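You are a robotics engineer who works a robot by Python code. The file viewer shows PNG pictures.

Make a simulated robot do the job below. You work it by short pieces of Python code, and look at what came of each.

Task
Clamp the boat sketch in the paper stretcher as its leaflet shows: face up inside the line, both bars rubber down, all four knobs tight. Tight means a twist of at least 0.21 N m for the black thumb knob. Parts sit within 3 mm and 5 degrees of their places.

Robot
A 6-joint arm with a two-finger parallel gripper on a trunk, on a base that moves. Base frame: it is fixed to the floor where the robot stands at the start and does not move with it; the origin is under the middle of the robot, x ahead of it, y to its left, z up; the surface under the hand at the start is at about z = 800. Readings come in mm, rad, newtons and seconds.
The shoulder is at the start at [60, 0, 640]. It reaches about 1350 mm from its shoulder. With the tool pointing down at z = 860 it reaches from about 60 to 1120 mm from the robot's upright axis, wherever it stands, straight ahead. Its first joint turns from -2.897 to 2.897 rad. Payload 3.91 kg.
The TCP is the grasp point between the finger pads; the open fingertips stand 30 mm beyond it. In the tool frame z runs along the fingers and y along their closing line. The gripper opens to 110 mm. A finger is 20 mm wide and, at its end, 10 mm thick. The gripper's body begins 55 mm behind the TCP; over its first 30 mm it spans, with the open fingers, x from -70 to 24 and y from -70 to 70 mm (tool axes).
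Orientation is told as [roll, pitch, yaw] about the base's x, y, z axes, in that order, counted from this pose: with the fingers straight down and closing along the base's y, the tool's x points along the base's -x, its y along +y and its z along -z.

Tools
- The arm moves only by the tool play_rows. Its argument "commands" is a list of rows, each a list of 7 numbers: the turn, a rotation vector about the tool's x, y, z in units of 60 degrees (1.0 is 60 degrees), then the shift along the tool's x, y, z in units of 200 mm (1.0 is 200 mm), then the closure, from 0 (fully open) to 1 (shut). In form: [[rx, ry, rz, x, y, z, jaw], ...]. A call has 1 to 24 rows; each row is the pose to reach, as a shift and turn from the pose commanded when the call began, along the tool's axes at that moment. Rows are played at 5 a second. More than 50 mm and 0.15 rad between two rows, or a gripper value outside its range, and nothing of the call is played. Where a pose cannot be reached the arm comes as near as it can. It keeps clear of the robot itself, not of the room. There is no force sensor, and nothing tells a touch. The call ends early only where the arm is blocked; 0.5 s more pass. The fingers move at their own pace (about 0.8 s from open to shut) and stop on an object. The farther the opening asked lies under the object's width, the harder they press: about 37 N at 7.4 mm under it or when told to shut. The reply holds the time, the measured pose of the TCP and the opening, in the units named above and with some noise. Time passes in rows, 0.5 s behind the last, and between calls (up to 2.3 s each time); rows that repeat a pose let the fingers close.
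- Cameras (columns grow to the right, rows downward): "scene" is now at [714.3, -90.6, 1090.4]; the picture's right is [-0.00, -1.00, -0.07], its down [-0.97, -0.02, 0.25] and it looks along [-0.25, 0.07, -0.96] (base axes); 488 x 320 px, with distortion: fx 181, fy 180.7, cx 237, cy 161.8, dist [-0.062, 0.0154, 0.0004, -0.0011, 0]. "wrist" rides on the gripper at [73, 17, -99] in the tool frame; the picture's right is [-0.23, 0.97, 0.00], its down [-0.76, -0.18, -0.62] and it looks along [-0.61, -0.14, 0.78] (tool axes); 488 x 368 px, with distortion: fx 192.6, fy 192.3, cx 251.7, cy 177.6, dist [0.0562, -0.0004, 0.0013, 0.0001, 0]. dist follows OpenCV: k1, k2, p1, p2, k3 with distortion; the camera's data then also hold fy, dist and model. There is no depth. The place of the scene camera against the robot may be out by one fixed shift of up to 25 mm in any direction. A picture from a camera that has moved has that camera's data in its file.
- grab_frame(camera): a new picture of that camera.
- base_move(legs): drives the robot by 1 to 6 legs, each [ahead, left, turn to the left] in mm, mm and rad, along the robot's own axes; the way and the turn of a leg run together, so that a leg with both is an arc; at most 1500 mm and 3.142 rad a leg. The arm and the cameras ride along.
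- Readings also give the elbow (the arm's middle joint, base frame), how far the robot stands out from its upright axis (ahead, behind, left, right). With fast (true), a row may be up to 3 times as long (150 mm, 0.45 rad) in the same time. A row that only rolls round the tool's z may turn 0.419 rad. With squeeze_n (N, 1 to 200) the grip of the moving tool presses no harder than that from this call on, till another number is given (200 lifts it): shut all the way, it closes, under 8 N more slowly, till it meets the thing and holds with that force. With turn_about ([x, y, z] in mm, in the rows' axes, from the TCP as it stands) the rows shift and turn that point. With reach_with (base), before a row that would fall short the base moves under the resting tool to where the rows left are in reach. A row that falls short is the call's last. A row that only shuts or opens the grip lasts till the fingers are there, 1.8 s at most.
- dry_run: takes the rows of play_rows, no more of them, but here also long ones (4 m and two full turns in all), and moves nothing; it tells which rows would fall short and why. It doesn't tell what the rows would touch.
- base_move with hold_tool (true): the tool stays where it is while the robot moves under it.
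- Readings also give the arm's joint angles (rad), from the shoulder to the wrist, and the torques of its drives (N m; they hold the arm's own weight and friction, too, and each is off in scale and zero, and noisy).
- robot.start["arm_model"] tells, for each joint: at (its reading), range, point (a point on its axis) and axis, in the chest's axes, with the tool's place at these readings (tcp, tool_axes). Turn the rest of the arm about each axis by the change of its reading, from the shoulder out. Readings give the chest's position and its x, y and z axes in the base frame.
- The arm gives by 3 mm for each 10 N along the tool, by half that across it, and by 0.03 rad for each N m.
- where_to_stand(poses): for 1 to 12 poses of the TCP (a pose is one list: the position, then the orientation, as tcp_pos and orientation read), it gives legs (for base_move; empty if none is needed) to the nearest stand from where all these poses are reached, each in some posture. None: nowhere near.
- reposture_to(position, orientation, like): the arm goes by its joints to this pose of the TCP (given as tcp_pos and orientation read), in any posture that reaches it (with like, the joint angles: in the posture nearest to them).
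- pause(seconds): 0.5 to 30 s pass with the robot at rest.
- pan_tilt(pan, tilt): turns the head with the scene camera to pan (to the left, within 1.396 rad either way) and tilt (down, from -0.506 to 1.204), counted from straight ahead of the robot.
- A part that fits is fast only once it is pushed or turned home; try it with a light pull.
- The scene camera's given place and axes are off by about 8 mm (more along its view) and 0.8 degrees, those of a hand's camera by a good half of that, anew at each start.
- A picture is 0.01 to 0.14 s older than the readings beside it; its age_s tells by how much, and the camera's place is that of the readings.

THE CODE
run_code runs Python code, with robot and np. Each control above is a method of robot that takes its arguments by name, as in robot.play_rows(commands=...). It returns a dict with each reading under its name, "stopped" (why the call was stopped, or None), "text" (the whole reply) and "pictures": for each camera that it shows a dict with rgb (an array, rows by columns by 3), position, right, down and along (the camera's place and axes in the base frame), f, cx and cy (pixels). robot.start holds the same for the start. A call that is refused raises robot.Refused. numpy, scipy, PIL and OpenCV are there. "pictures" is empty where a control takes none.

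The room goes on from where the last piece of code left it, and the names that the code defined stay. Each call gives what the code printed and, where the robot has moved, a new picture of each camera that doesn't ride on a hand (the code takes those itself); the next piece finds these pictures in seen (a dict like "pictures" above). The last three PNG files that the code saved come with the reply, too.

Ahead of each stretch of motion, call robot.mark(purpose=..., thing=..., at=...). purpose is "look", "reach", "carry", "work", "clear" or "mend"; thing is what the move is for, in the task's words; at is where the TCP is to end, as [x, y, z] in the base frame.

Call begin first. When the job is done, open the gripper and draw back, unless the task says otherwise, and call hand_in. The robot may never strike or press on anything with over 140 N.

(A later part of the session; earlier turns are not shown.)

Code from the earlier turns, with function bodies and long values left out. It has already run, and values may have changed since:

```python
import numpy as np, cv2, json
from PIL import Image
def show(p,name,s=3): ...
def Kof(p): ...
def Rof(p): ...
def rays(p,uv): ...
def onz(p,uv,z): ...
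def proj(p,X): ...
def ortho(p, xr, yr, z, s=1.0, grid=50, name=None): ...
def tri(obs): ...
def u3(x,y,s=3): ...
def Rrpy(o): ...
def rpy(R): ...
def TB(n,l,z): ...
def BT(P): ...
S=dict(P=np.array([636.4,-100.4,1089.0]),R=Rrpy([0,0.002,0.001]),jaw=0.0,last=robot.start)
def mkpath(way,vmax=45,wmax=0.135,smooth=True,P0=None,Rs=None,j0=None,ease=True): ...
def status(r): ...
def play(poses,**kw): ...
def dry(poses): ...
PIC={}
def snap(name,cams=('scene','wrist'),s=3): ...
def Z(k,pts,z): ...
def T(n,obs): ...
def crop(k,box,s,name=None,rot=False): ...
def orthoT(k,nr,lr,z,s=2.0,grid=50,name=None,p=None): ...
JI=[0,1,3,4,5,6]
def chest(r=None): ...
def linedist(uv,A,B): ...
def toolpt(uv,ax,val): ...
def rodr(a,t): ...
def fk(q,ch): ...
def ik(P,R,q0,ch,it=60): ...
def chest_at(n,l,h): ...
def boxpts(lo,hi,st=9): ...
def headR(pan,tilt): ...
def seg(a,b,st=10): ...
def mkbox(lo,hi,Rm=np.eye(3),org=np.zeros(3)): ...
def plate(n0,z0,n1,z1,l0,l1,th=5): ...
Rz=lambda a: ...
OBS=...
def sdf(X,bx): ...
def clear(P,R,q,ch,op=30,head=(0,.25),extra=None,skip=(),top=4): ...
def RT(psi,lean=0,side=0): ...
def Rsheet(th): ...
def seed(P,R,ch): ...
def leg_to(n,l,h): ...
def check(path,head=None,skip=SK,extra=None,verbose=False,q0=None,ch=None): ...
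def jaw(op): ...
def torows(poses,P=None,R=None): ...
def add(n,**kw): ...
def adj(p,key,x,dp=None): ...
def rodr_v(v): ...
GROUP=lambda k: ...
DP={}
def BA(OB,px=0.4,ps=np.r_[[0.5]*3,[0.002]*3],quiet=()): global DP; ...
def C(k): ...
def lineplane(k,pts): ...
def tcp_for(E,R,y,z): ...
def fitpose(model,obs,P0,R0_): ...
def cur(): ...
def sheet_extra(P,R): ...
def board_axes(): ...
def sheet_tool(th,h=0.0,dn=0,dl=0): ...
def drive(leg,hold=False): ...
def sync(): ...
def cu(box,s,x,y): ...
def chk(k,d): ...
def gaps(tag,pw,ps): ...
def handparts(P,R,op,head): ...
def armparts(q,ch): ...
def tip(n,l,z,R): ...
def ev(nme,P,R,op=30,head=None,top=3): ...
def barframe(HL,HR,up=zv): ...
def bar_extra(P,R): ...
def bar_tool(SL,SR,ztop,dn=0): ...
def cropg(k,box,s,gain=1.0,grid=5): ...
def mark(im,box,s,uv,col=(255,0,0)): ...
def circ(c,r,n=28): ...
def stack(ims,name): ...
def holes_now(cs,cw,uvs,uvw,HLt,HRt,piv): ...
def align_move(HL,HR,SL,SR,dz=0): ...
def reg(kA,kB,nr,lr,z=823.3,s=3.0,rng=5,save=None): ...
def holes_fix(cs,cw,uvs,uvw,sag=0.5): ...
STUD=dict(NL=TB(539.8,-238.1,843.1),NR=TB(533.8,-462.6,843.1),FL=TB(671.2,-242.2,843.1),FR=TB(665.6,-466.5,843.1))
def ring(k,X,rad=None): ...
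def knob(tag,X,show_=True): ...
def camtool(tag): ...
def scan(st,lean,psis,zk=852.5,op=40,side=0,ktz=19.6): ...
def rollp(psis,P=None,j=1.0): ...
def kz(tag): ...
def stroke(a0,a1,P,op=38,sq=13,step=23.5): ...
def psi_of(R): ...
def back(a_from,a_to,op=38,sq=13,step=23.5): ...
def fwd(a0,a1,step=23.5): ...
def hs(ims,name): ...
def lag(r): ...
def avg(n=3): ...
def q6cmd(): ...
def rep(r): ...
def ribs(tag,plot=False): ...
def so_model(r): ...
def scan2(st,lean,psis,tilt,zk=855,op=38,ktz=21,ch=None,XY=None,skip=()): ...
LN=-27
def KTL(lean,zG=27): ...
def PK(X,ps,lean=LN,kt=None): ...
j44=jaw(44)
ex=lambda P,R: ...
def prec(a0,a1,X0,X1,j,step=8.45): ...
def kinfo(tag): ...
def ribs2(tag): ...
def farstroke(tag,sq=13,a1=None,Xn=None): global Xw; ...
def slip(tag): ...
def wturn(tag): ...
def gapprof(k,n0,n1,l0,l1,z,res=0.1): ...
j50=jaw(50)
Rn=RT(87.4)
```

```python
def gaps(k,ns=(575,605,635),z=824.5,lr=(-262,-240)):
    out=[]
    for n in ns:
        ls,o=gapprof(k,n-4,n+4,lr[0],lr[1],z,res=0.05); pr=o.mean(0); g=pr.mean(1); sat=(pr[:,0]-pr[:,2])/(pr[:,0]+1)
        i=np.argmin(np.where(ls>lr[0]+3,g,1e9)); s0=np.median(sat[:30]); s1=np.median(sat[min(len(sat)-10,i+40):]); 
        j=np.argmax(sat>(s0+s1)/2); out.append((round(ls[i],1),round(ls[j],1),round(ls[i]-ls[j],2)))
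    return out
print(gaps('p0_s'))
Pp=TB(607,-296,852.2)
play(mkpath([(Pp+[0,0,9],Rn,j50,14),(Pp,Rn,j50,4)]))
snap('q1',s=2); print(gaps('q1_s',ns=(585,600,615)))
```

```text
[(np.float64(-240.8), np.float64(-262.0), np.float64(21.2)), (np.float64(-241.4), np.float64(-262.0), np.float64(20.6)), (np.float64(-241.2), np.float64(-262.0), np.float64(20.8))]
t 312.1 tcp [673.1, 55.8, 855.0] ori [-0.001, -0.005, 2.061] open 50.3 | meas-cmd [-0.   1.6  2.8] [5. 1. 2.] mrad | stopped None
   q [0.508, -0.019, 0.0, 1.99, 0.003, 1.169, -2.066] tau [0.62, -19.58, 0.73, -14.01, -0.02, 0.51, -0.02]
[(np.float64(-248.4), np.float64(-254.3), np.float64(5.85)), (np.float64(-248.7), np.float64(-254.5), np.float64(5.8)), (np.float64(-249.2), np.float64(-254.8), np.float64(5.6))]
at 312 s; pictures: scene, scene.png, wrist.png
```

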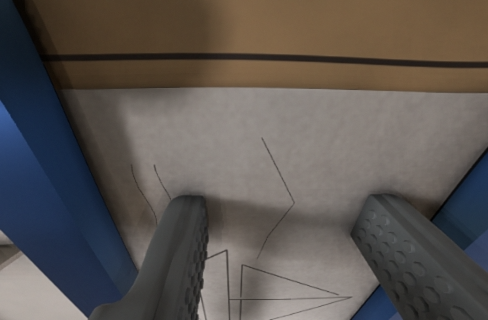

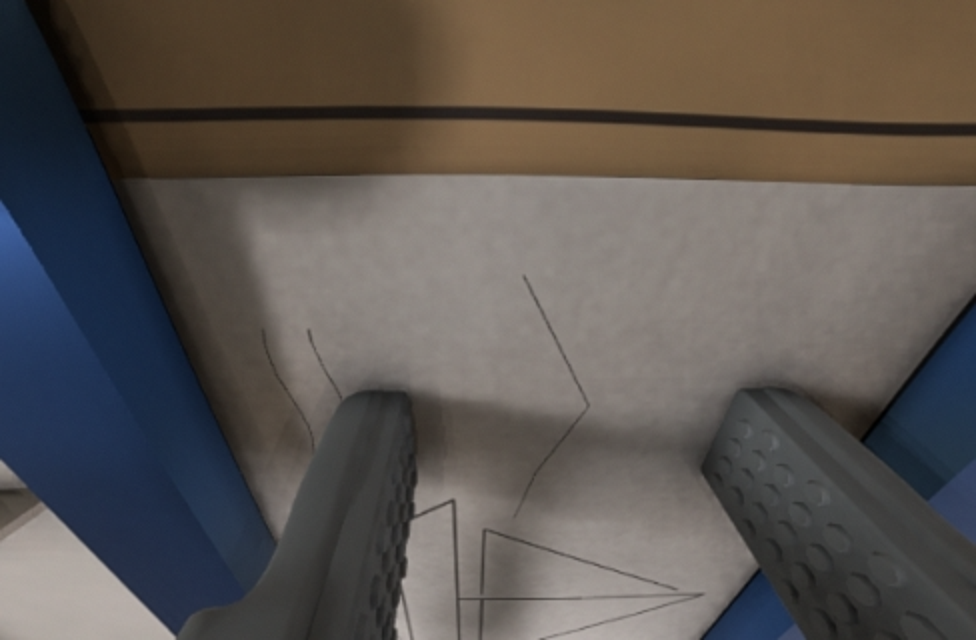

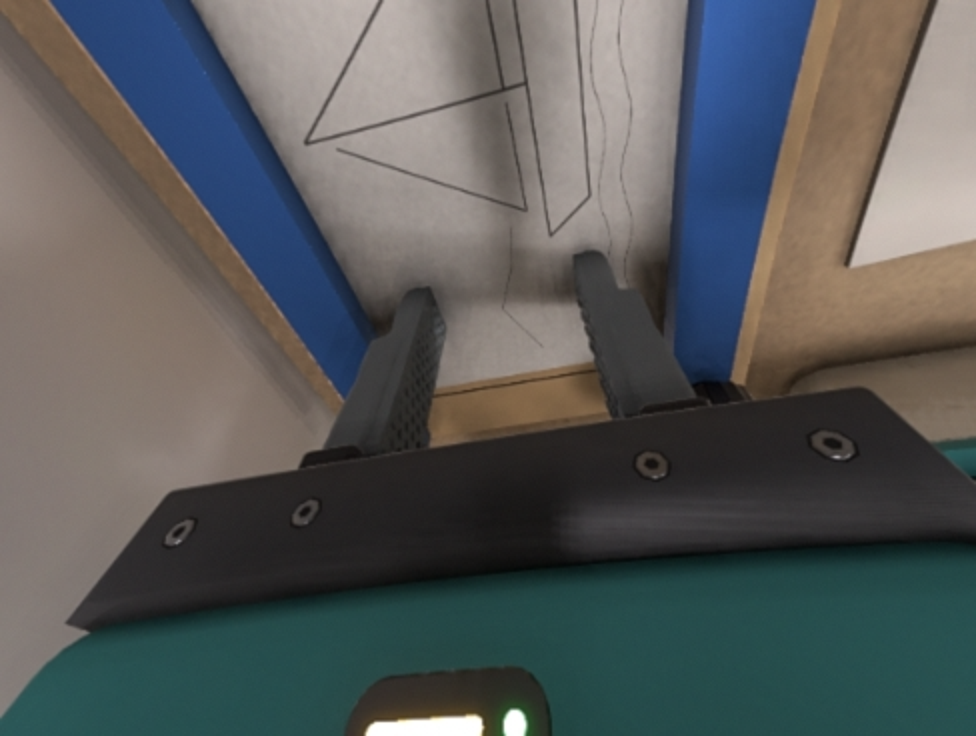

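```python
Pp2=Pp+[0,0,-1.4]; Rn2=RT(87.4-0.7)
Pd=Pp2+TB(-1.3,5.4,0)
play([(Pp2,Rn,j50)]+mkpath([(Pd,Rn2,j50)],vmax=1.2,P0=Pp2))
snap('q2',s=2); print(BT(cur()[0]),[tuple(map(float,g)) for g in gaps('q2_s',ns=(585,600,615),lr=(-260,-242))])
```

```text
t 313.7 tcp [670.0, 57.7, 856.4] ori [0.0, 0.003, 2.05] open 50.3 | meas-cmd [ 0.7 -0.5  5.6] [-3. -1.  3.] mrad | stopped None
   q [0.499, -0.024, 0.0, 1.997, -0.003, 1.166, -2.044] tau [-1.59, -18.99, -0.14, -9.88, 1.45, 1.66, 0.03]
[ 606.07 -291.39  856.4 ] [(-248.1, -250.7, 2.55), (-248.6, -251.0, 2.4), (-249.0, -251.4, 2.4)]
at 314 s; pictures: scene, scene.png, wrist.png
```

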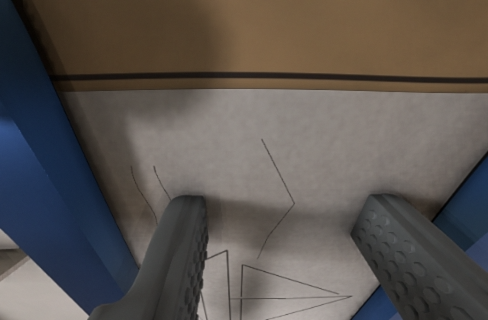

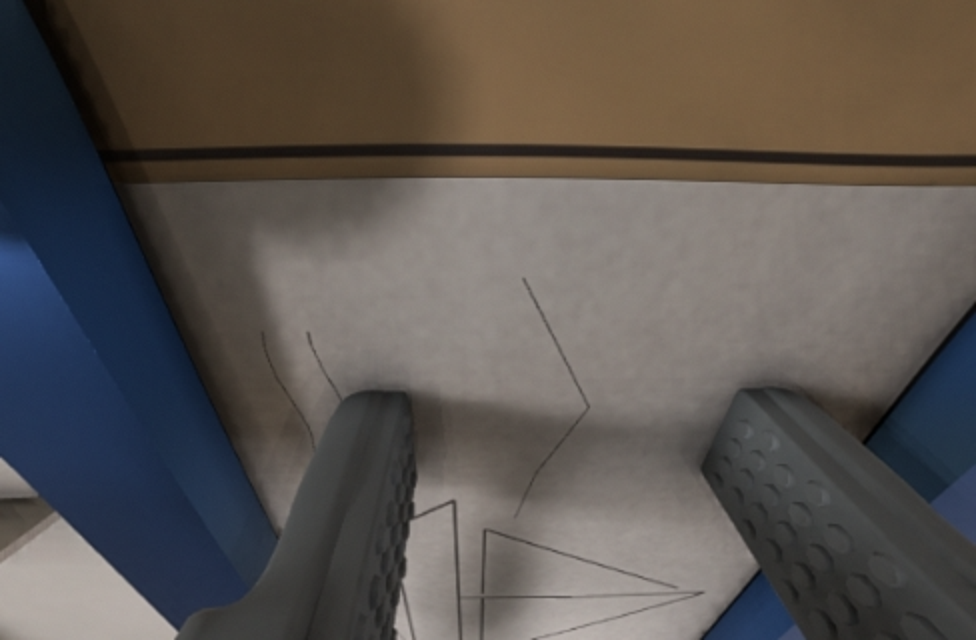

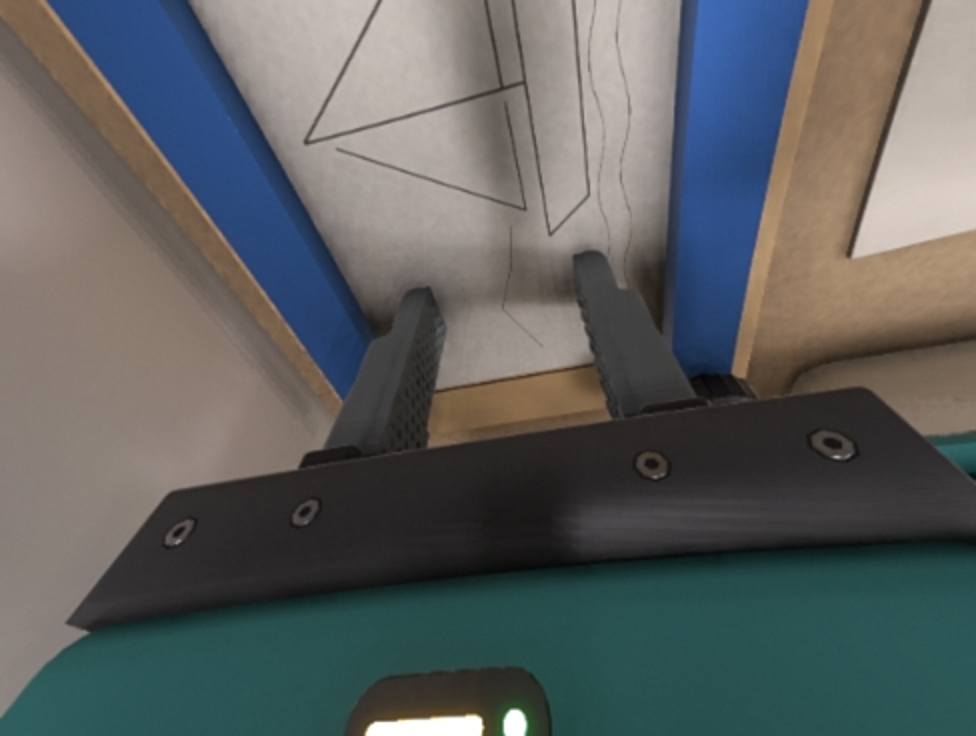

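```python
def frontgap(k,mast):
    """mast foot to the board's front edge (71.7 when centred), and the hull's angle against that edge"""
    c=C(k); g=PIC[k]['rgb'].astype(np.float32)
    def prof(l,n0,n1):
        ns=np.arange(n0,n1,0.05); acc=0
        for dl in np.arange(-3,3.1,0.5):
            u=proj(c,np.array([TB(n+dl*0.045,l+dl,824.5) for n in ns])).astype(np.float32); acc=acc+cv2.remap(g,u[None,:,0],u[None,:,1],cv2.INTER_CUBIC)[0]
        return ns,acc.mean(1)/13
    H=[];E=[]
    for l in mast:
        b=(l+350)*0.045
        ns,p=prof(l,582+b,589+b); H.append((l,ns[np.argmin(p)]))
        ns,p=prof(l,508+b,517+b); d=np.gradient(cv2.GaussianBlur(p[None],(0,0),8)[0]); E.append((l,ns[20+np.argmax(d[20:-20])]))
    H=np.array(H);E=np.array(E); print(k,'hull',H[:,1].round(1),'edge',E[:,1].round(1),'dist',(H-E)[:,1].round(1))
frontgap('p0_w',(-318,-330,-342)); frontgap('q1_w',(-318,-330,-340)); frontgap('q2_w',(-315,-327,-338))
hs([orthoT('q1_w',(505,700),(-400,-215),824.5,s=4,grid=50),orthoT('q2_w',(505,700),(-400,-215),824.5,s=4,grid=50)],'c.png')
```

```text
p0_w hull [587.7 587.1 586.7] edge [514.3 513.8 513.4] dist [73.3 73.3 73.3]
q1_w hull [588.4 587.8 587.3] edge [515.5 515.  514.4] dist [72.9 72.8 72.9]
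q2_w hull [587.4 586.7 586.1] edge [515.2 514.4 513.9] dist [72.2 72.3 72.1]
at 314 s; pictures: c.png
```

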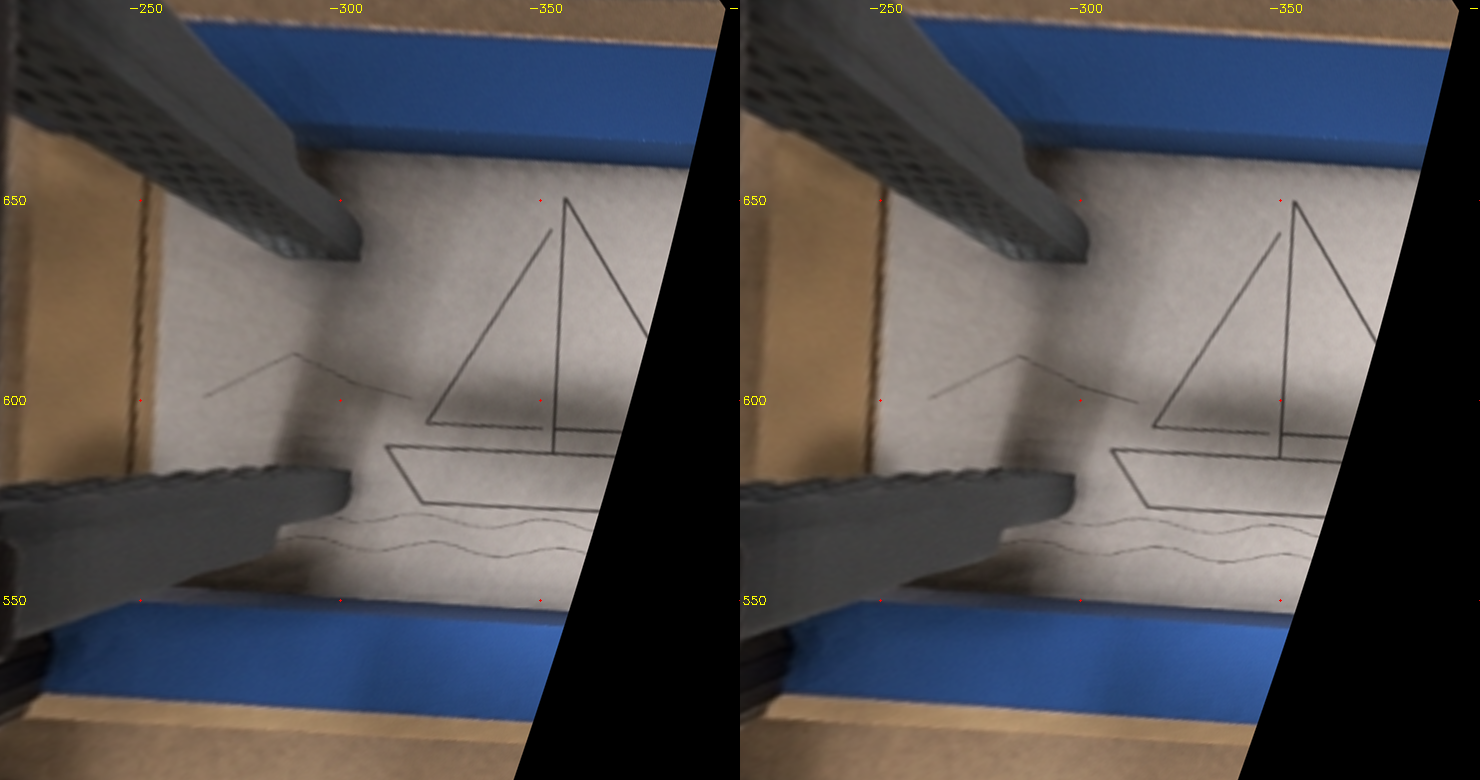

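```python
Pd2=Pd+TB(-0.8,1.3,0)
play(mkpath([(Pd2,Rn2,j50)],vmax=0.8))
snap('q3',s=0); print(BT(cur()[0]),[tuple(map(float,g)) for g in gaps('q3_s',ns=(585,600,615),lr=(-260,-242))]); frontgap('q3_w',(-315,-327,-338)); show(PIC['q3_s'],'scene.png',2)
```

```text
t 314.5 tcp [669.2, 60.1, 855.5] ori [-0.002, 0.002, 2.048] open 50.3 | meas-cmd [1.3 1.2 4.7] [-1. -3.  1.] mrad | stopped None
   q [0.497, -0.026, 0.0, 1.998, -0.003, 1.164, -2.04] tau [-1.41, -19.04, 0.33, -9.52, 1.3, 1.74, 0.0]
[ 606.6  -288.92  855.5 ] [(-248.2, -249.0, 0.8), (-248.6, -249.3, 0.75), (-249.0, -249.7, 0.75)]
q3_w hull [586.9 586.2 585.6] edge [515.8 515.3 514.7] dist [71.  70.9 70.9]
at 315 s; pictures: scene, scene.png
```

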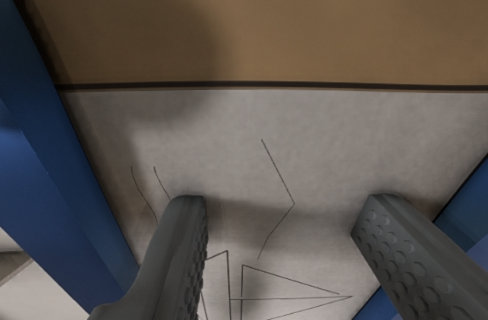

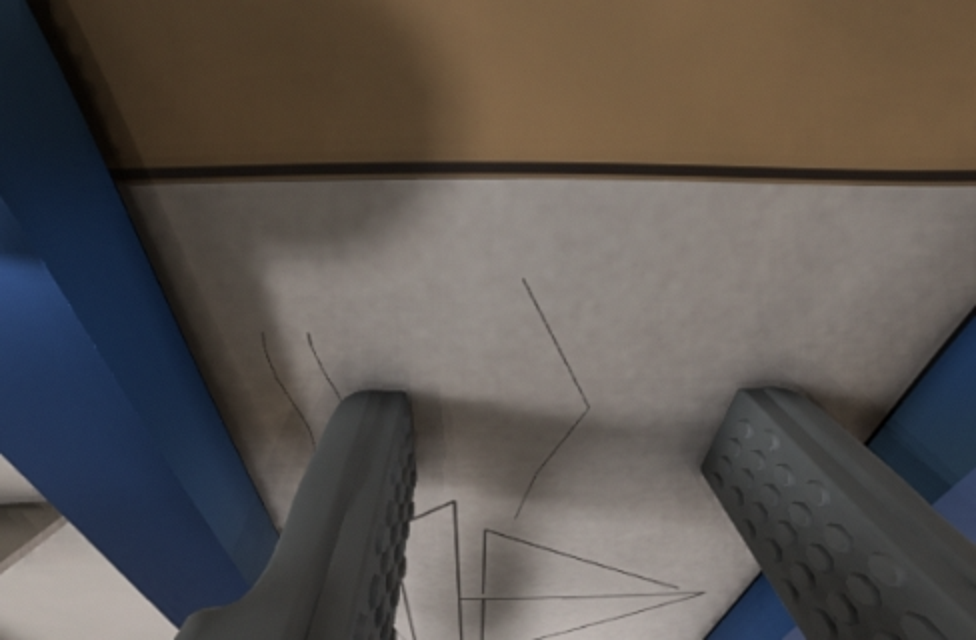

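```python
STUD['NR']=TB(532.0,-459.4,843.5); STUD['FR']=TB(663.7,-466.9,843.5); STUD['NL']=TB(542.3,-235.2,843.5); STUD['FL']=TB(674,-242.6,843.5)
OBS['kNL']=mkbox([-15,-15,-16],[15,15,0],org=[542.3,-235.2,855.5])
for s_ in ('NR','FR'): OBS['s'+s_]=mkbox([-3,-3,-20],[3,3,0],org=BT(STUD[s_]))
def scanv(st,psis,lean=0,zk=855,ktz=18.5,XY=None,op=40,skip=()):
    for ps in psis:
        R=RT(ps,lean); P=np.r_[(STUD[st] if XY is None else XY)[:2],zk]-ktz*R[:,2]; q,ok=seed(P,R,chest())
        print(st,lean,ps,ok,np.round(q[JI][3:],2),clear(P,R,q,chest(),op=op,head=(0,.515),skip=[('finger',o) for o in ('bar1','bar2','board','table','s'+st,st)]+list(skip),top=3))
scanv('NR',[130,120,110,100,60,30,0,-30,-100,-120,-130,-140,-150,-160])
for kk,XY in (('k3',TB(471.9,238.4,817)),('k4',TB(357.8,233,817))):
    scanv(kk,[110,80,40],XY=XY,zk=817); scanv(kk,[110,80,40,0],lean=LN,ktz=23,XY=XY,zk=817)
```

```text
NR 0 130 False [-0.    1.21 -3.1 ] [(20, 'fore', 'leaf1'), (28, 'wrist', 'leaf1'), (29, 'head', 'leaf1')]
NR 0 120 True [-0.    1.21 -2.93] [(20, 'fore', 'leaf1'), (28, 'wrist', 'leaf1'), (42, 'head', 'leaf1')]
NR 0 110 True [-0.    1.21 -2.75] [(20, 'fore', 'leaf1'), (28, 'wrist', 'leaf1'), (49, 'head', 'bar1')]
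NR 0 100 True [-0.    1.21 -2.58] [(20, 'fore', 'leaf1'), (28, 'wrist', 'leaf1'), (49, 'head', 'bar1')]
NR 0 60 True [-0.    1.21 -1.88] [(20, 'fore', 'leaf1'), (28, 'wrist', 'leaf1'), (35, 'wcam', 'leaf1')]
NR 0 30 True [-0.    1.21 -1.36] [(17, 'wcam', 'leaf1'), (19, 'fore', 'leaf1'), (28, 'wrist', 'leaf1')]
NR 0 0 True [-0.    1.21 -0.84] [(19, 'fore', 'leaf1'), (23, 'wcam', 'leaf1'), (27, 'wrist', 'leaf1')]
NR 0 -30 True [-0.    1.21 -0.31] [(19, 'fore', 'leaf1'), (27, 'wrist', 'leaf1'), (31, 'wcam', 'leaf1')]
NR 0 -100 True [-0.    1.21  0.91] [(19, 'fore', 'leaf1'), (27, 'wrist', 'leaf1'), (51, 'flange', 'leaf1')]
NR 0 -120 True [-0.    1.21  1.26] [(19, 'fore', 'leaf1'), (27, 'wrist', 'leaf1'), (42, 'head', 'leaf1')]
NR 0 -130 True [-0.    1.21  1.43] [(19, 'fore', 'leaf1'), (28, 'wrist', 'leaf1'), (29, 'head', 'leaf1')]
NR 0 -140 True [-0.    1.21  1.61] [(18, 'head', 'leaf1'), (19, 'fore', 'leaf1'), (28, 'wrist', 'leaf1')]
NR 0 -150 True [-0.    1.21  1.78] [(11, 'head', 'leaf1'), (19, 'fore', 'leaf1'), (28, 'wrist', 'leaf1')]
NR 0 -160 True [-0.    1.21  1.96] [(6, 'head', 'leaf1'), (19, 'fore', 'leaf1'), (28, 'wrist', 'leaf1')]
k3 0 110 True [-0.    1.14 -1.3 ] [(24, 'head', 'tray'), (35, 'finger', 'leaf2'), (48, 'head', 'table')]
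k3 0 80 True [-0.    1.14 -0.78] [(26, 'head', 'tray'), (30, 'head', 'leaf2'), (35, 'finger', 'leaf2')]
k3 0 40 True [-0.    1.14 -0.08] [(10, 'head', 'leaf2'), (39, 'finger', 'leaf2'), (44, 'finger', 'tray')]
k3 -27 110 True [ 0.52  1.14 -1.78] [(32, 'rail', 'leaf2'), (35, 'finger', 'leaf2'), (38, 'body', 'leaf2')]
k3 -27 80 True [ 0.5   0.91 -1.25] [(36, 'finger', 'leaf2'), (49, 'head', 'leaf2'), (50, 'finger', 'tray')]
k3 -27 40 True [ 0.07  0.68 -0.15] [(39, 'finger', 'leaf2'), (41, 'head', 'leaf2'), (44, 'finger', 'tray')]
k3 -27 0 True [-0.45  0.84  1.05] [(44, 'finger', 'tray'), (51, 'rail', 'tray'), (55, 'finger', 'leaf2')]
k4 0 110 True [-0.    1.18 -1.11] [(23, 'head', 'tray'), (45, 'finger', 'tray'), (48, 'head', 'table')]
k4 0 80 True [-0.    1.18 -0.59] [(23, 'head', 'tray'), (48, 'head', 'table'), (51, 'head', 'k4')]
k4 0 40 True [-0.    1.18  0.11] [(23, 'head', 'tray'), (36, 'head', 'k3'), (48, 'head', 'table')]
k4 -27 110 True [ 0.52  1.14 -1.64] [(48, 'finger', 'tray'), (51, 'wcam', 'rest'), (56, 'head', 'tray')]
k4 -27 80 True [ 0.43  0.92 -1.03] [(51, 'wcam', 'rest'), (58, 'finger', 'tray'), (60, 'head', 'tray')]
k4 -27 40 True [-0.1   0.78  0.21] [(57, 'finger', 'tray'), (58, 'finger', 'rest'), (58, 'head', 'tray')]
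k4 -27 0 True [-0.49  1.01  1.31] [(47, 'finger', 'tray'), (56, 'head', 'tray'), (62, 'finger', 'rest')]
at 315 s; pictures: none, as the robot has not moved
```

```python
k3=TB(471.9,238.4,817.5); k4=TB(357.8,233,817.5)
P0=S['P'].copy(); Prel=P0+TB(0.6,-1.9,1.5)
pre=[(Prel,Rn2,j50),(Prel+[0,0,8],Rn2,j50),(Prel+[0,0,30],Rn2,j50)]
way=[(TB(575,-235,950),RT(88),j44),(TB(510,-120,985),RT(90),j44),(TB(470,20,965),RT(93),j44),(TB(466,170,915),RT(95),j44),(k3+[0,0,19+48],RT(95),j44,28)]
pD=mkpath(way,vmax=47,P0=pre[-1][0],Rs=Rn2,j0=j50)
check(pD,verbose=False); print(len(pD)); print(dry(pre+pD)['text'])
```

```text
rows 15 worst [((34, 0), ('finger', 'kNL')), ((37, 14), ('finger', 'k3')), ((44, 4), ('wcam', 'leaf1')), ((47, 0), ('finger', 'kFL')), ((51, 0), ('finger', 'sNL')), ((52, 3), ('finger', 'cup')), ((53, 0), ('finger', 'bar1'))] q end [-0.65 -0.26  2.16 -0.    1.24 -1.04]
15
every row is in reach
every row is in reach
at 315 s; pictures: scene
```

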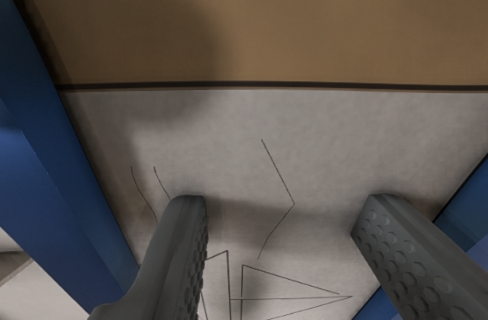

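```python
robot.mark(purpose='clear',thing='boat sketch',at=[float(x) for x in pre[-1][0]])
play(pre); snap('q4',s=0); g=gaps('q4_s',ns=(590,610,630),lr=(-257,-246)); print([tuple(map(float,x)) for x in g]); frontgap('q4_w',(-315,-327,-338))
show(PIC['q4_s'],'c.png',3)
if all(0.4<x[2]<2.0 for x in g):
    robot.mark(purpose='reach',thing='third thumb knob',at=[float(x) for x in k3+[0,0,19]])
    play(pD); snap('q5',s=2); K3=knob('q5',k3)
```

```text
t 315.7 tcp [667.6, 58.5, 882.9] ori [0.0, -0.003, 2.045] open 50.3 | meas-cmd [-1.8  0.9  0.6] [ 3.  1. -2.] mrad | stopped None
   q [0.501, -0.038, 0.0, 1.96, 0.005, 1.218, -2.046] tau [0.57, -24.21, 0.24, -18.81, -0.08, 0.46, -0.05]
[(-248.3, -248.6, 0.3), (-248.8, -249.0, 0.25), (-249.3, -249.5, 0.25)]
q4_w hull [586.6 585.9 585.3] edge [515.4 514.7 514.2] dist [71.2 71.2 71.1]
at 316 s; pictures: scene, c.png
```

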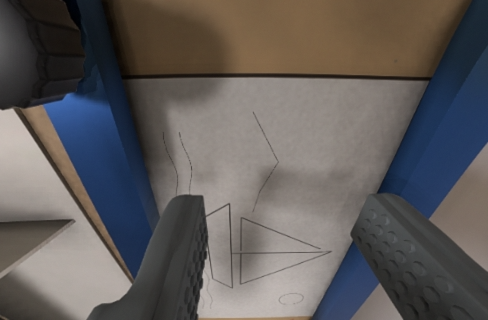

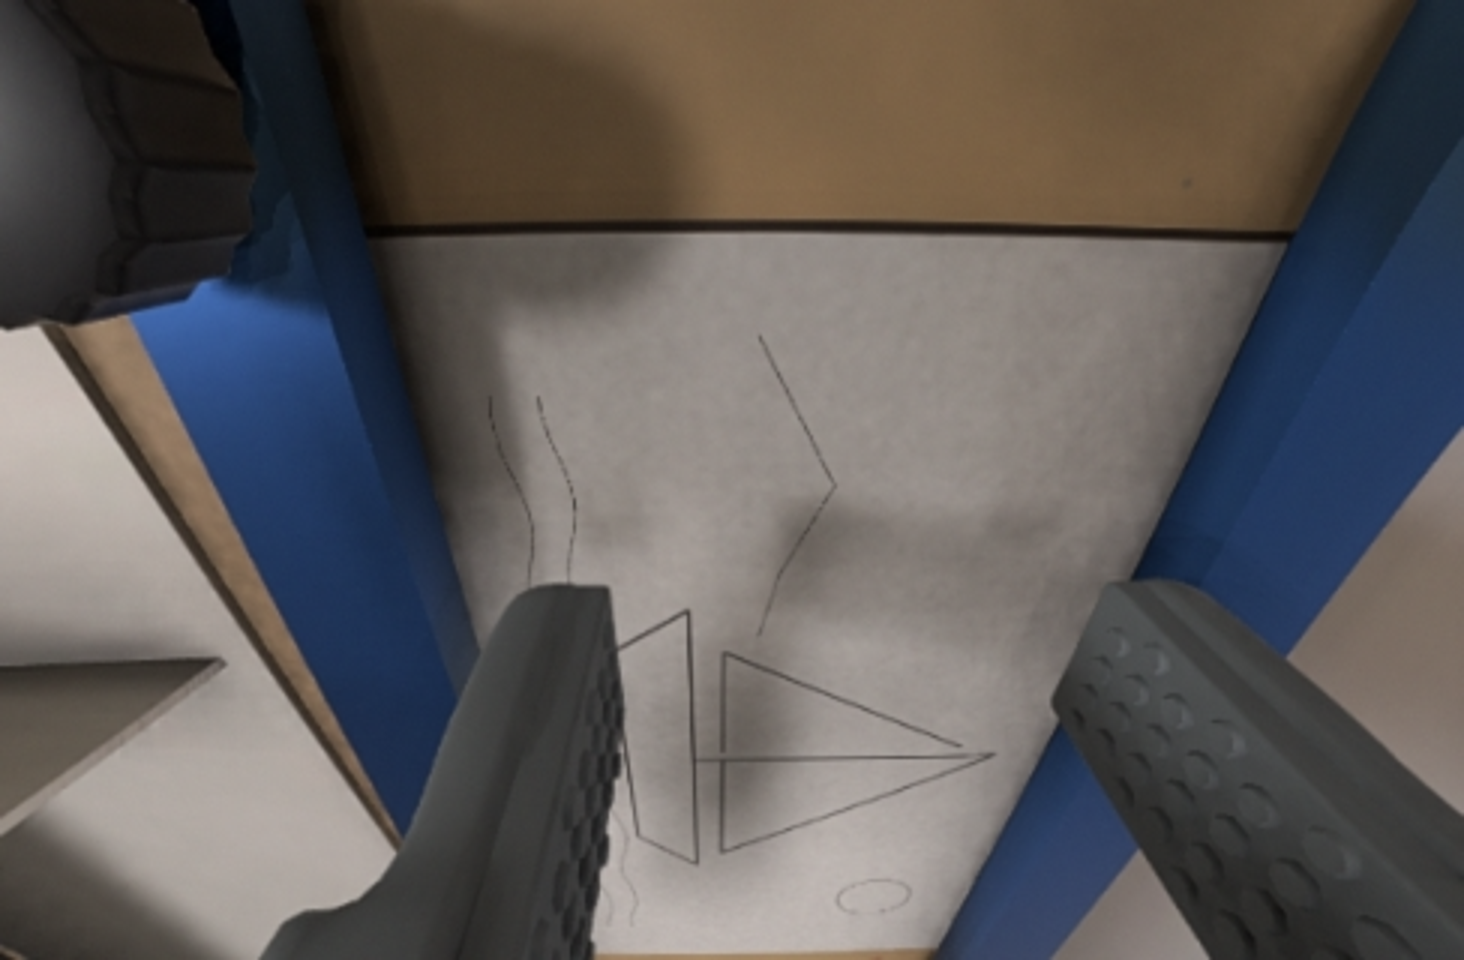

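```python
robot.mark(purpose='reach',thing='third thumb knob',at=[float(x) for x in k3+[0,0,19]])
play(pD); snap('q5',s=2); K3=knob('q5',k3)
```

```text
t 319.9 tcp [282.7, 446.8, 885.0] ori [-0.003, 0.0, 2.19] open 44.8 | meas-cmd [-2.1  1.4  0.5] [ 2. -2. -2.] mrad | stopped None
   q [-0.66, -0.264, 0.0, 2.164, -0.002, 1.236, -1.028] tau [1.25, -10.68, -0.23, -18.49, 0.03, 0.16, -0.1]
q5 ring px [268.39 167.85] 16.0 [251.51 123.36] 9.9 nlz [472.28 238.63 817.03] [0.7, 0.7] in tool [ 2.16 -1.12 67.97]
at 320 s; pictures: scene, scene.png, wrist.png
```

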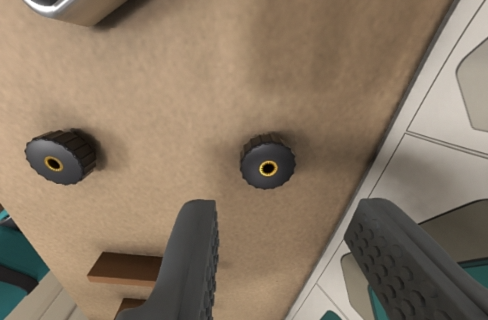

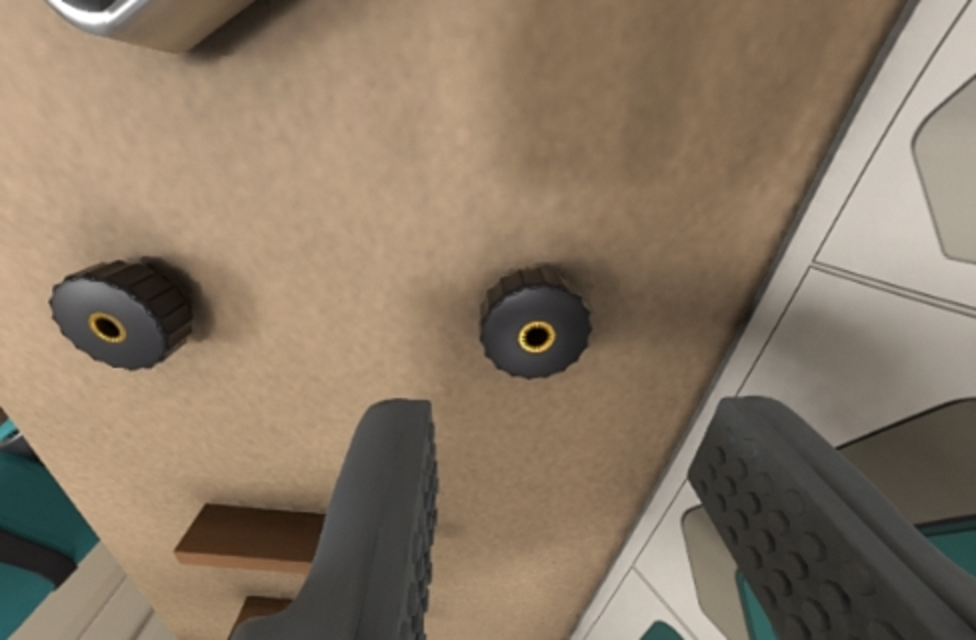

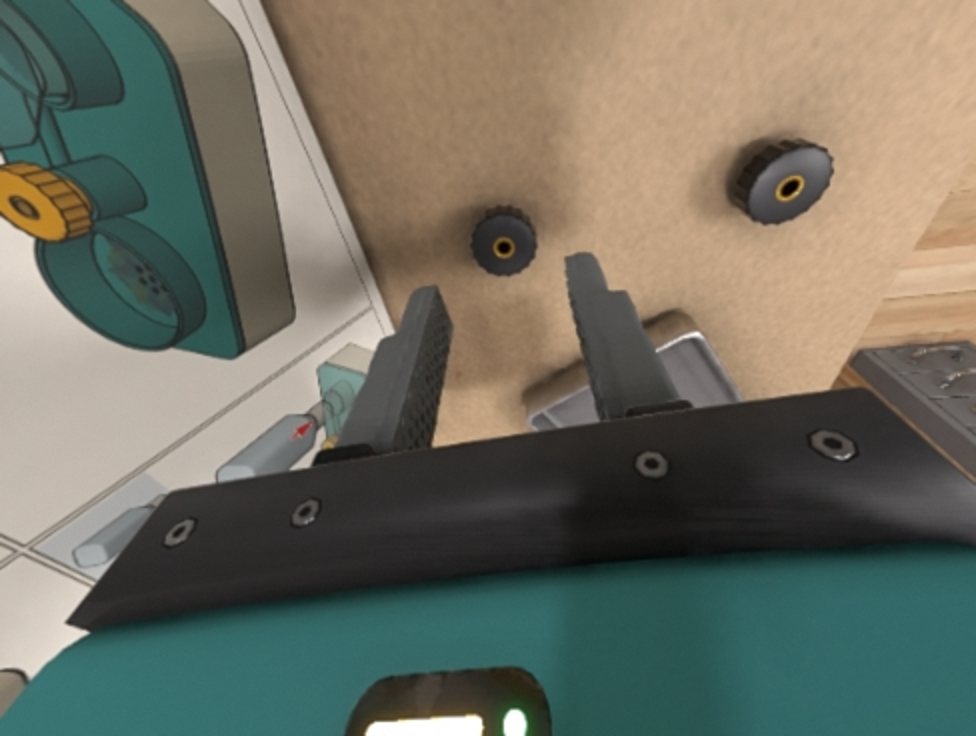

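```python
K4=knob('q5',k4)
ktv=np.array([0.4,-1.2,18.8]); R95=RT(95); X=K3.copy(); X[2]=817.0
Pg=X-R95@ktv-np.array([-1.6,1.4,1.0])
p=mkpath([(Pg+[0,0,14],R95,j44,20),(Pg,R95,j44,8)])+[(Pg,R95,1.0)]
OBS.pop('k3',None)
play(p,squeeze_n=20); snap('q6',s=2); K=knob('q6',cur()[0]+cur()[1]@ktv)
```

```text
q5 ring px [ 52.42 163.28] 14.3 [394.43  93.56] 11.7 nlz [359.45 231.99 817.24] [0.2, 0.2] in tool [ -0.81 111.86  67.42]
t 322.4 tcp [284.7, 444.9, 834.7] ori [-0.001, 0.001, 2.19] open 28.8 | meas-cmd [-0.7  0.9 -0.1] [-0. -1. -2.] mrad | stopped None
   q [-0.654, -0.237, 0.0, 2.238, -0.002, 1.14, -1.033] tau [2.05, -10.13, -0.09, -19.3, 0.08, 0.3, -0.15]
q6 ring px [295.79 253.8 ] 25.2 [252.48 156.98] 12.3 nlz [472.26 239.36 817.23] [0.9, 0.9] in tool [-1.29 -0.82 17.47]
at 322 s; pictures: scene, scene.png, wrist.png
```

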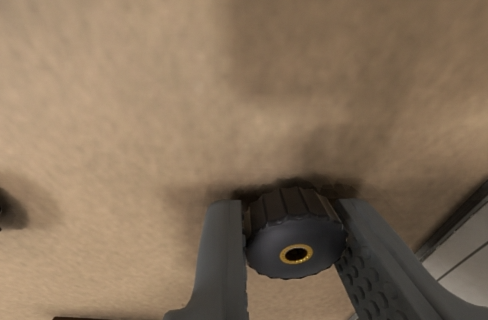

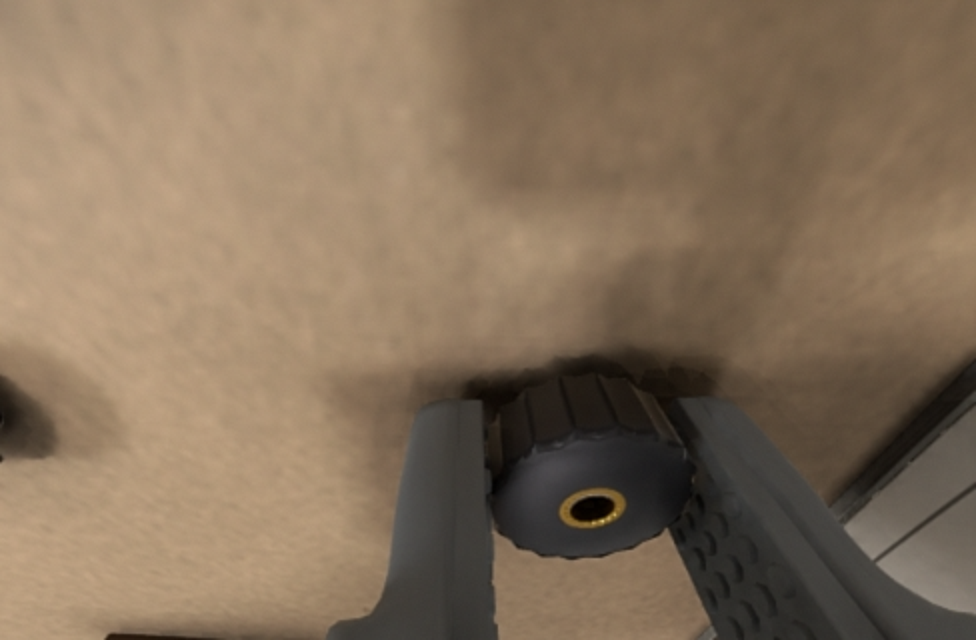

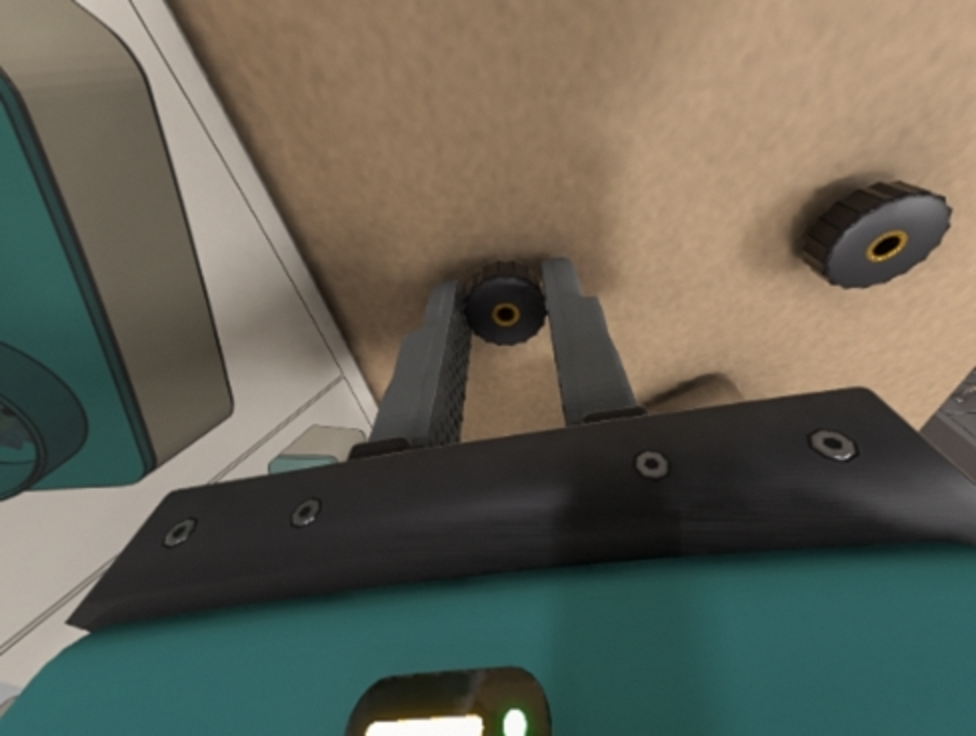

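```python
ktv=np.array([-1.0,-0.9,17.6]); R112=RT(112)
H=np.r_[STUD['NR'][:2],891.]; PH=H-R112@ktv-np.array([-1.0,1.8,1.0]); P0=S['P'].copy()
way=[(P0+[0,0,40],R95,1.0,22),(TB(468,150,925),R95,1.0),(TB(478,10,975),RT(97),1.0),(TB(525,-130,990),RT(100),1.0),(TB(556,-270,955),RT(104),1.0),(TB(548,-395,925),RT(109),1.0),(PH,R112,1.0,26)]
pE=mkpath(way,vmax=46)
exv=lambda P,R:{'knob':(P+R@ktv+boxpts([-11,-11,-18],[11,11,0]),0)}
check(pE[1:],extra=exv); print(len(pE)); t=dry(pE)['text']
robot.mark(purpose='carry',thing='thumb knob (front right)',at=[float(x) for x in PH-[0,0,32]])
if 'every row is in reach' in t and len(pE)<=24:
    play(pE); snap('r1',s=3); K=knob('r1',cur()[0]+cur()[1]@ktv); print(proj(C('r1_s'),STUD['NR']),proj(C('r1_w'),STUD['NR']))
```

```text
rows 21 worst [((28, 20), ('knob', 'sNR')), ((33, 20), ('finger', 'sNR')), ((35, 20), ('body', 'leaf1')), ((35, 20), ('knob', 'bar1')), ((37, 20), ('head', 'leaf1')), ((38, 0), ('knob', 'table')), ((40, 20), ('finger', 'bar1'))] q end [ 0.81  0.05  1.83 -0.    1.27 -2.8 ]
22
every row is in reach
t 328.0 tcp [693.6, -127.3, 908.5] ori [-0.005, -0.006, 2.492] open 28.7 | meas-cmd [0.6 0.4 0.9] [8. 2. 3.] mrad | stopped None
   q [0.813, 0.038, 0.0, 1.829, 0.005, 1.276, -2.801] tau [1.06, -28.2, 0.0, -19.08, 0.02, 0.59, -0.06]
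r1 ring px [295.76 262.29] 22.5 [252.43 156.84] 13.0 nlz [ 532.35 -460.25  890.35] [1.0, 1.0] in tool [-2.05 -0.94 18.17]
[[271.65 171.07]] [[253.59 127.81]]
at 328 s; pictures: scene, scene.png, wrist.png
```

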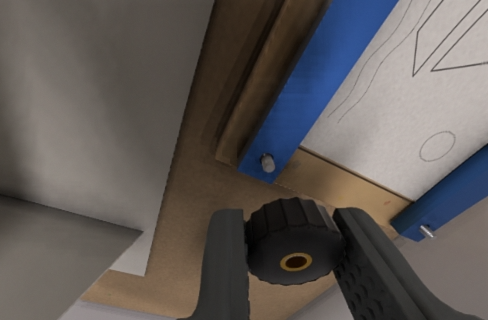

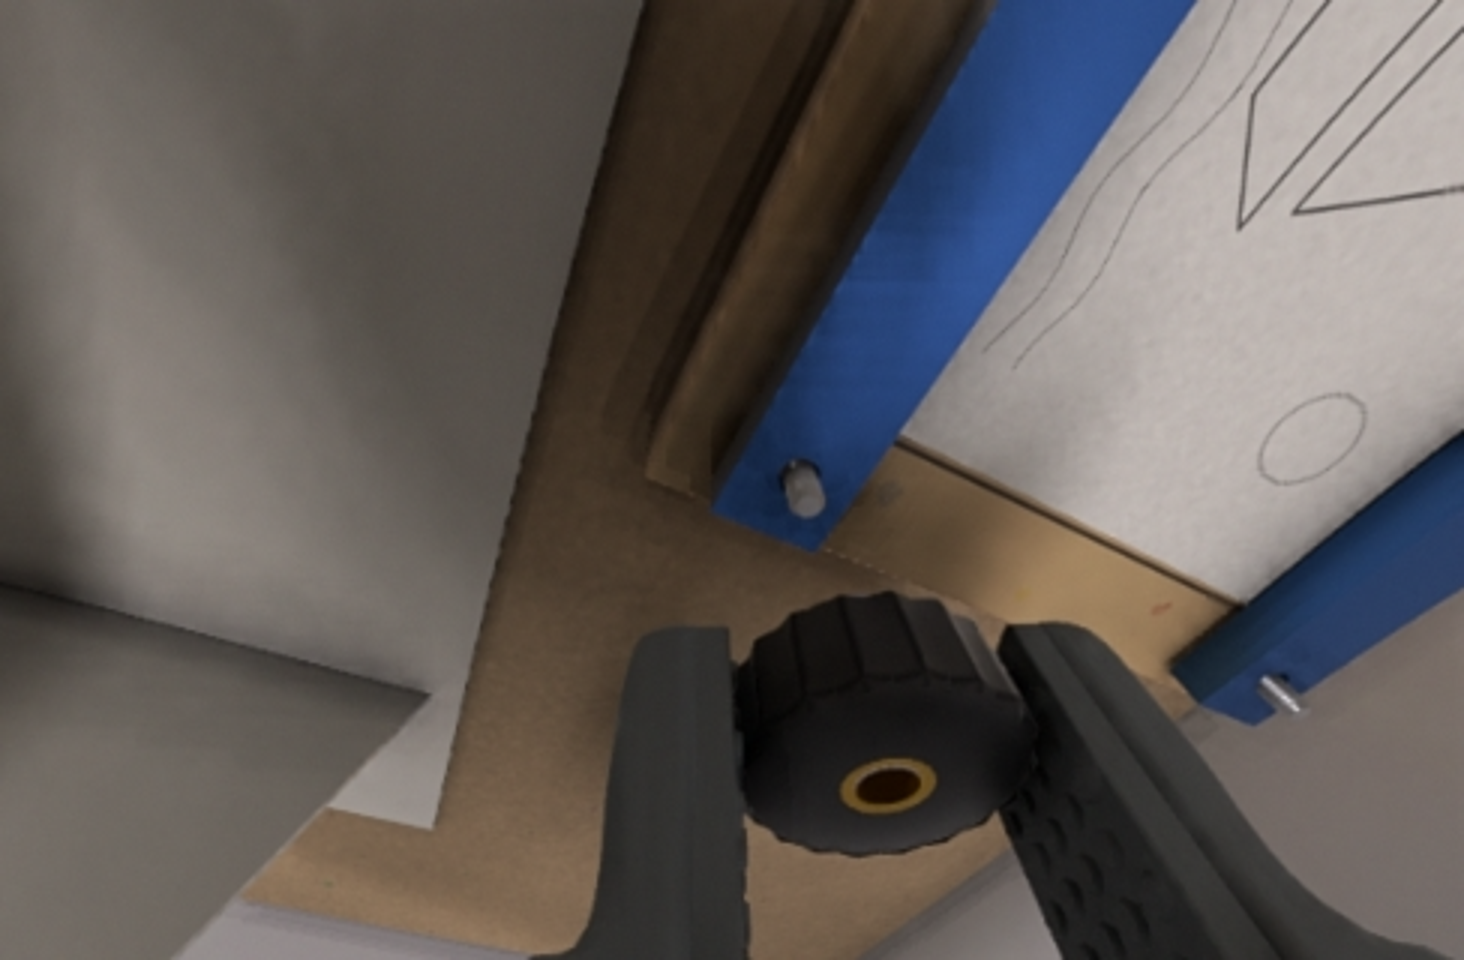

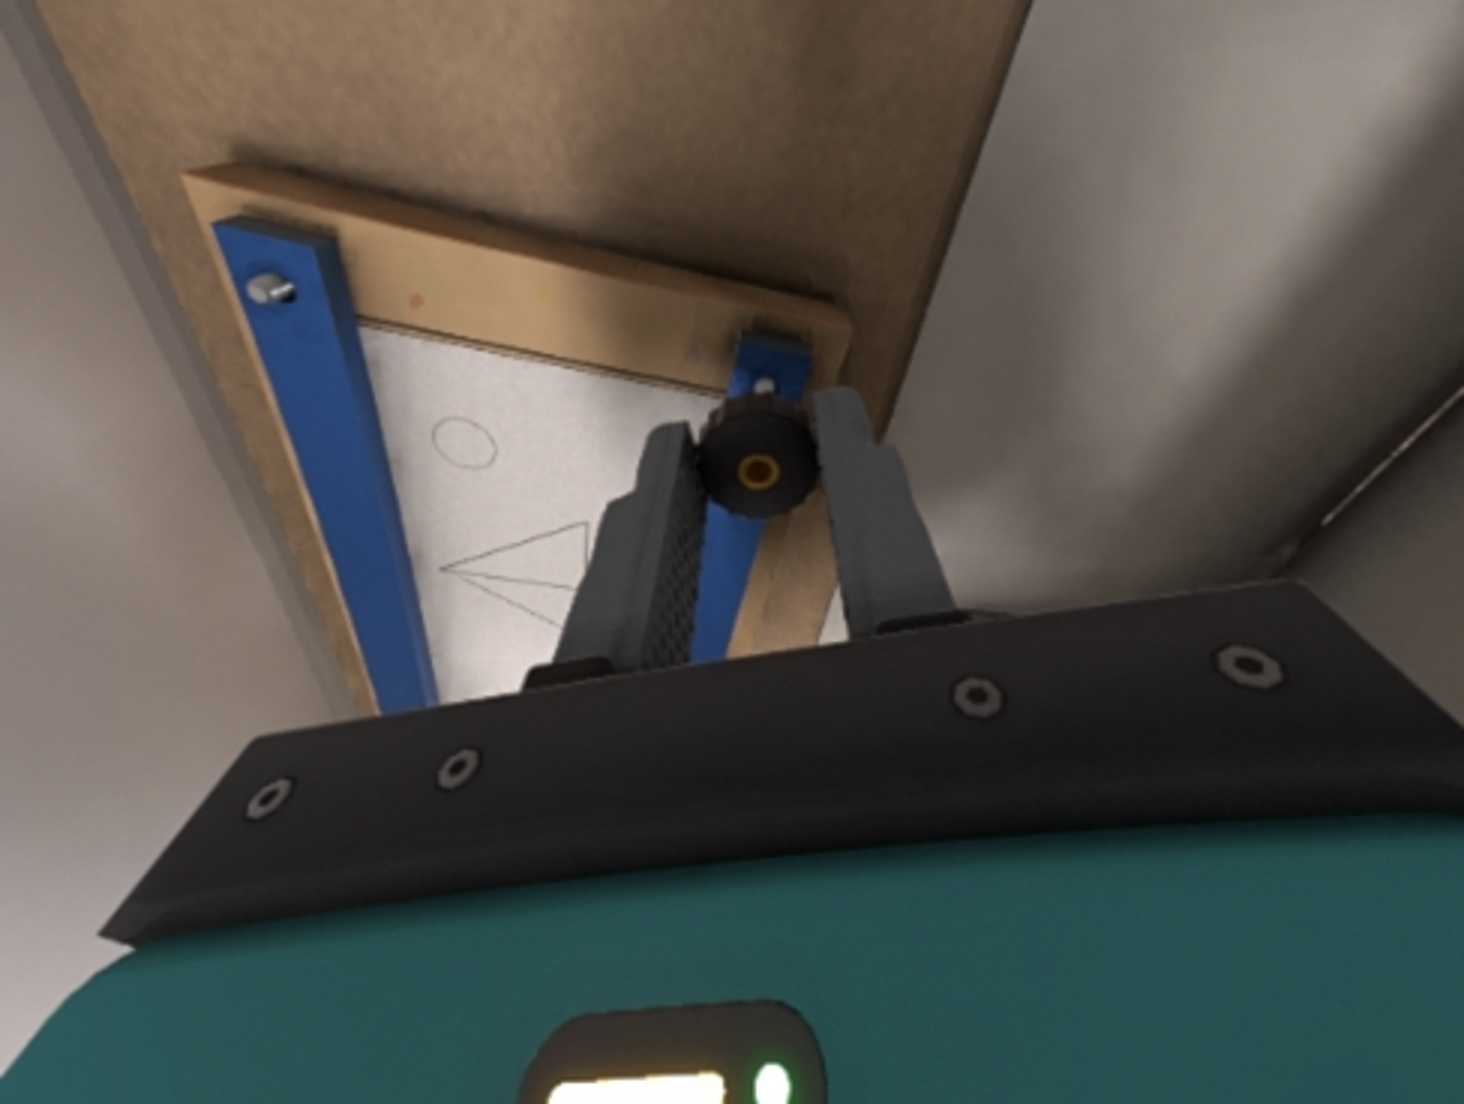

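```python
hs([cropg('r1_s',(248,144,288,184),18,1.6),cropg('r1_w',(234,106,274,146),18,1.6)],'c.png')
for z in (843,844,845): print(z,Z('r1_s',[(806,503)],z))
print(BT(K))
```

```text
843 [[ 529.67 -458.31  843.  ]]
844 [[ 529.24 -457.83  844.  ]]
845 [[ 528.82 -457.34  845.  ]]
[ 532.35 -460.25  890.35]
at 328 s; pictures: c.png
```

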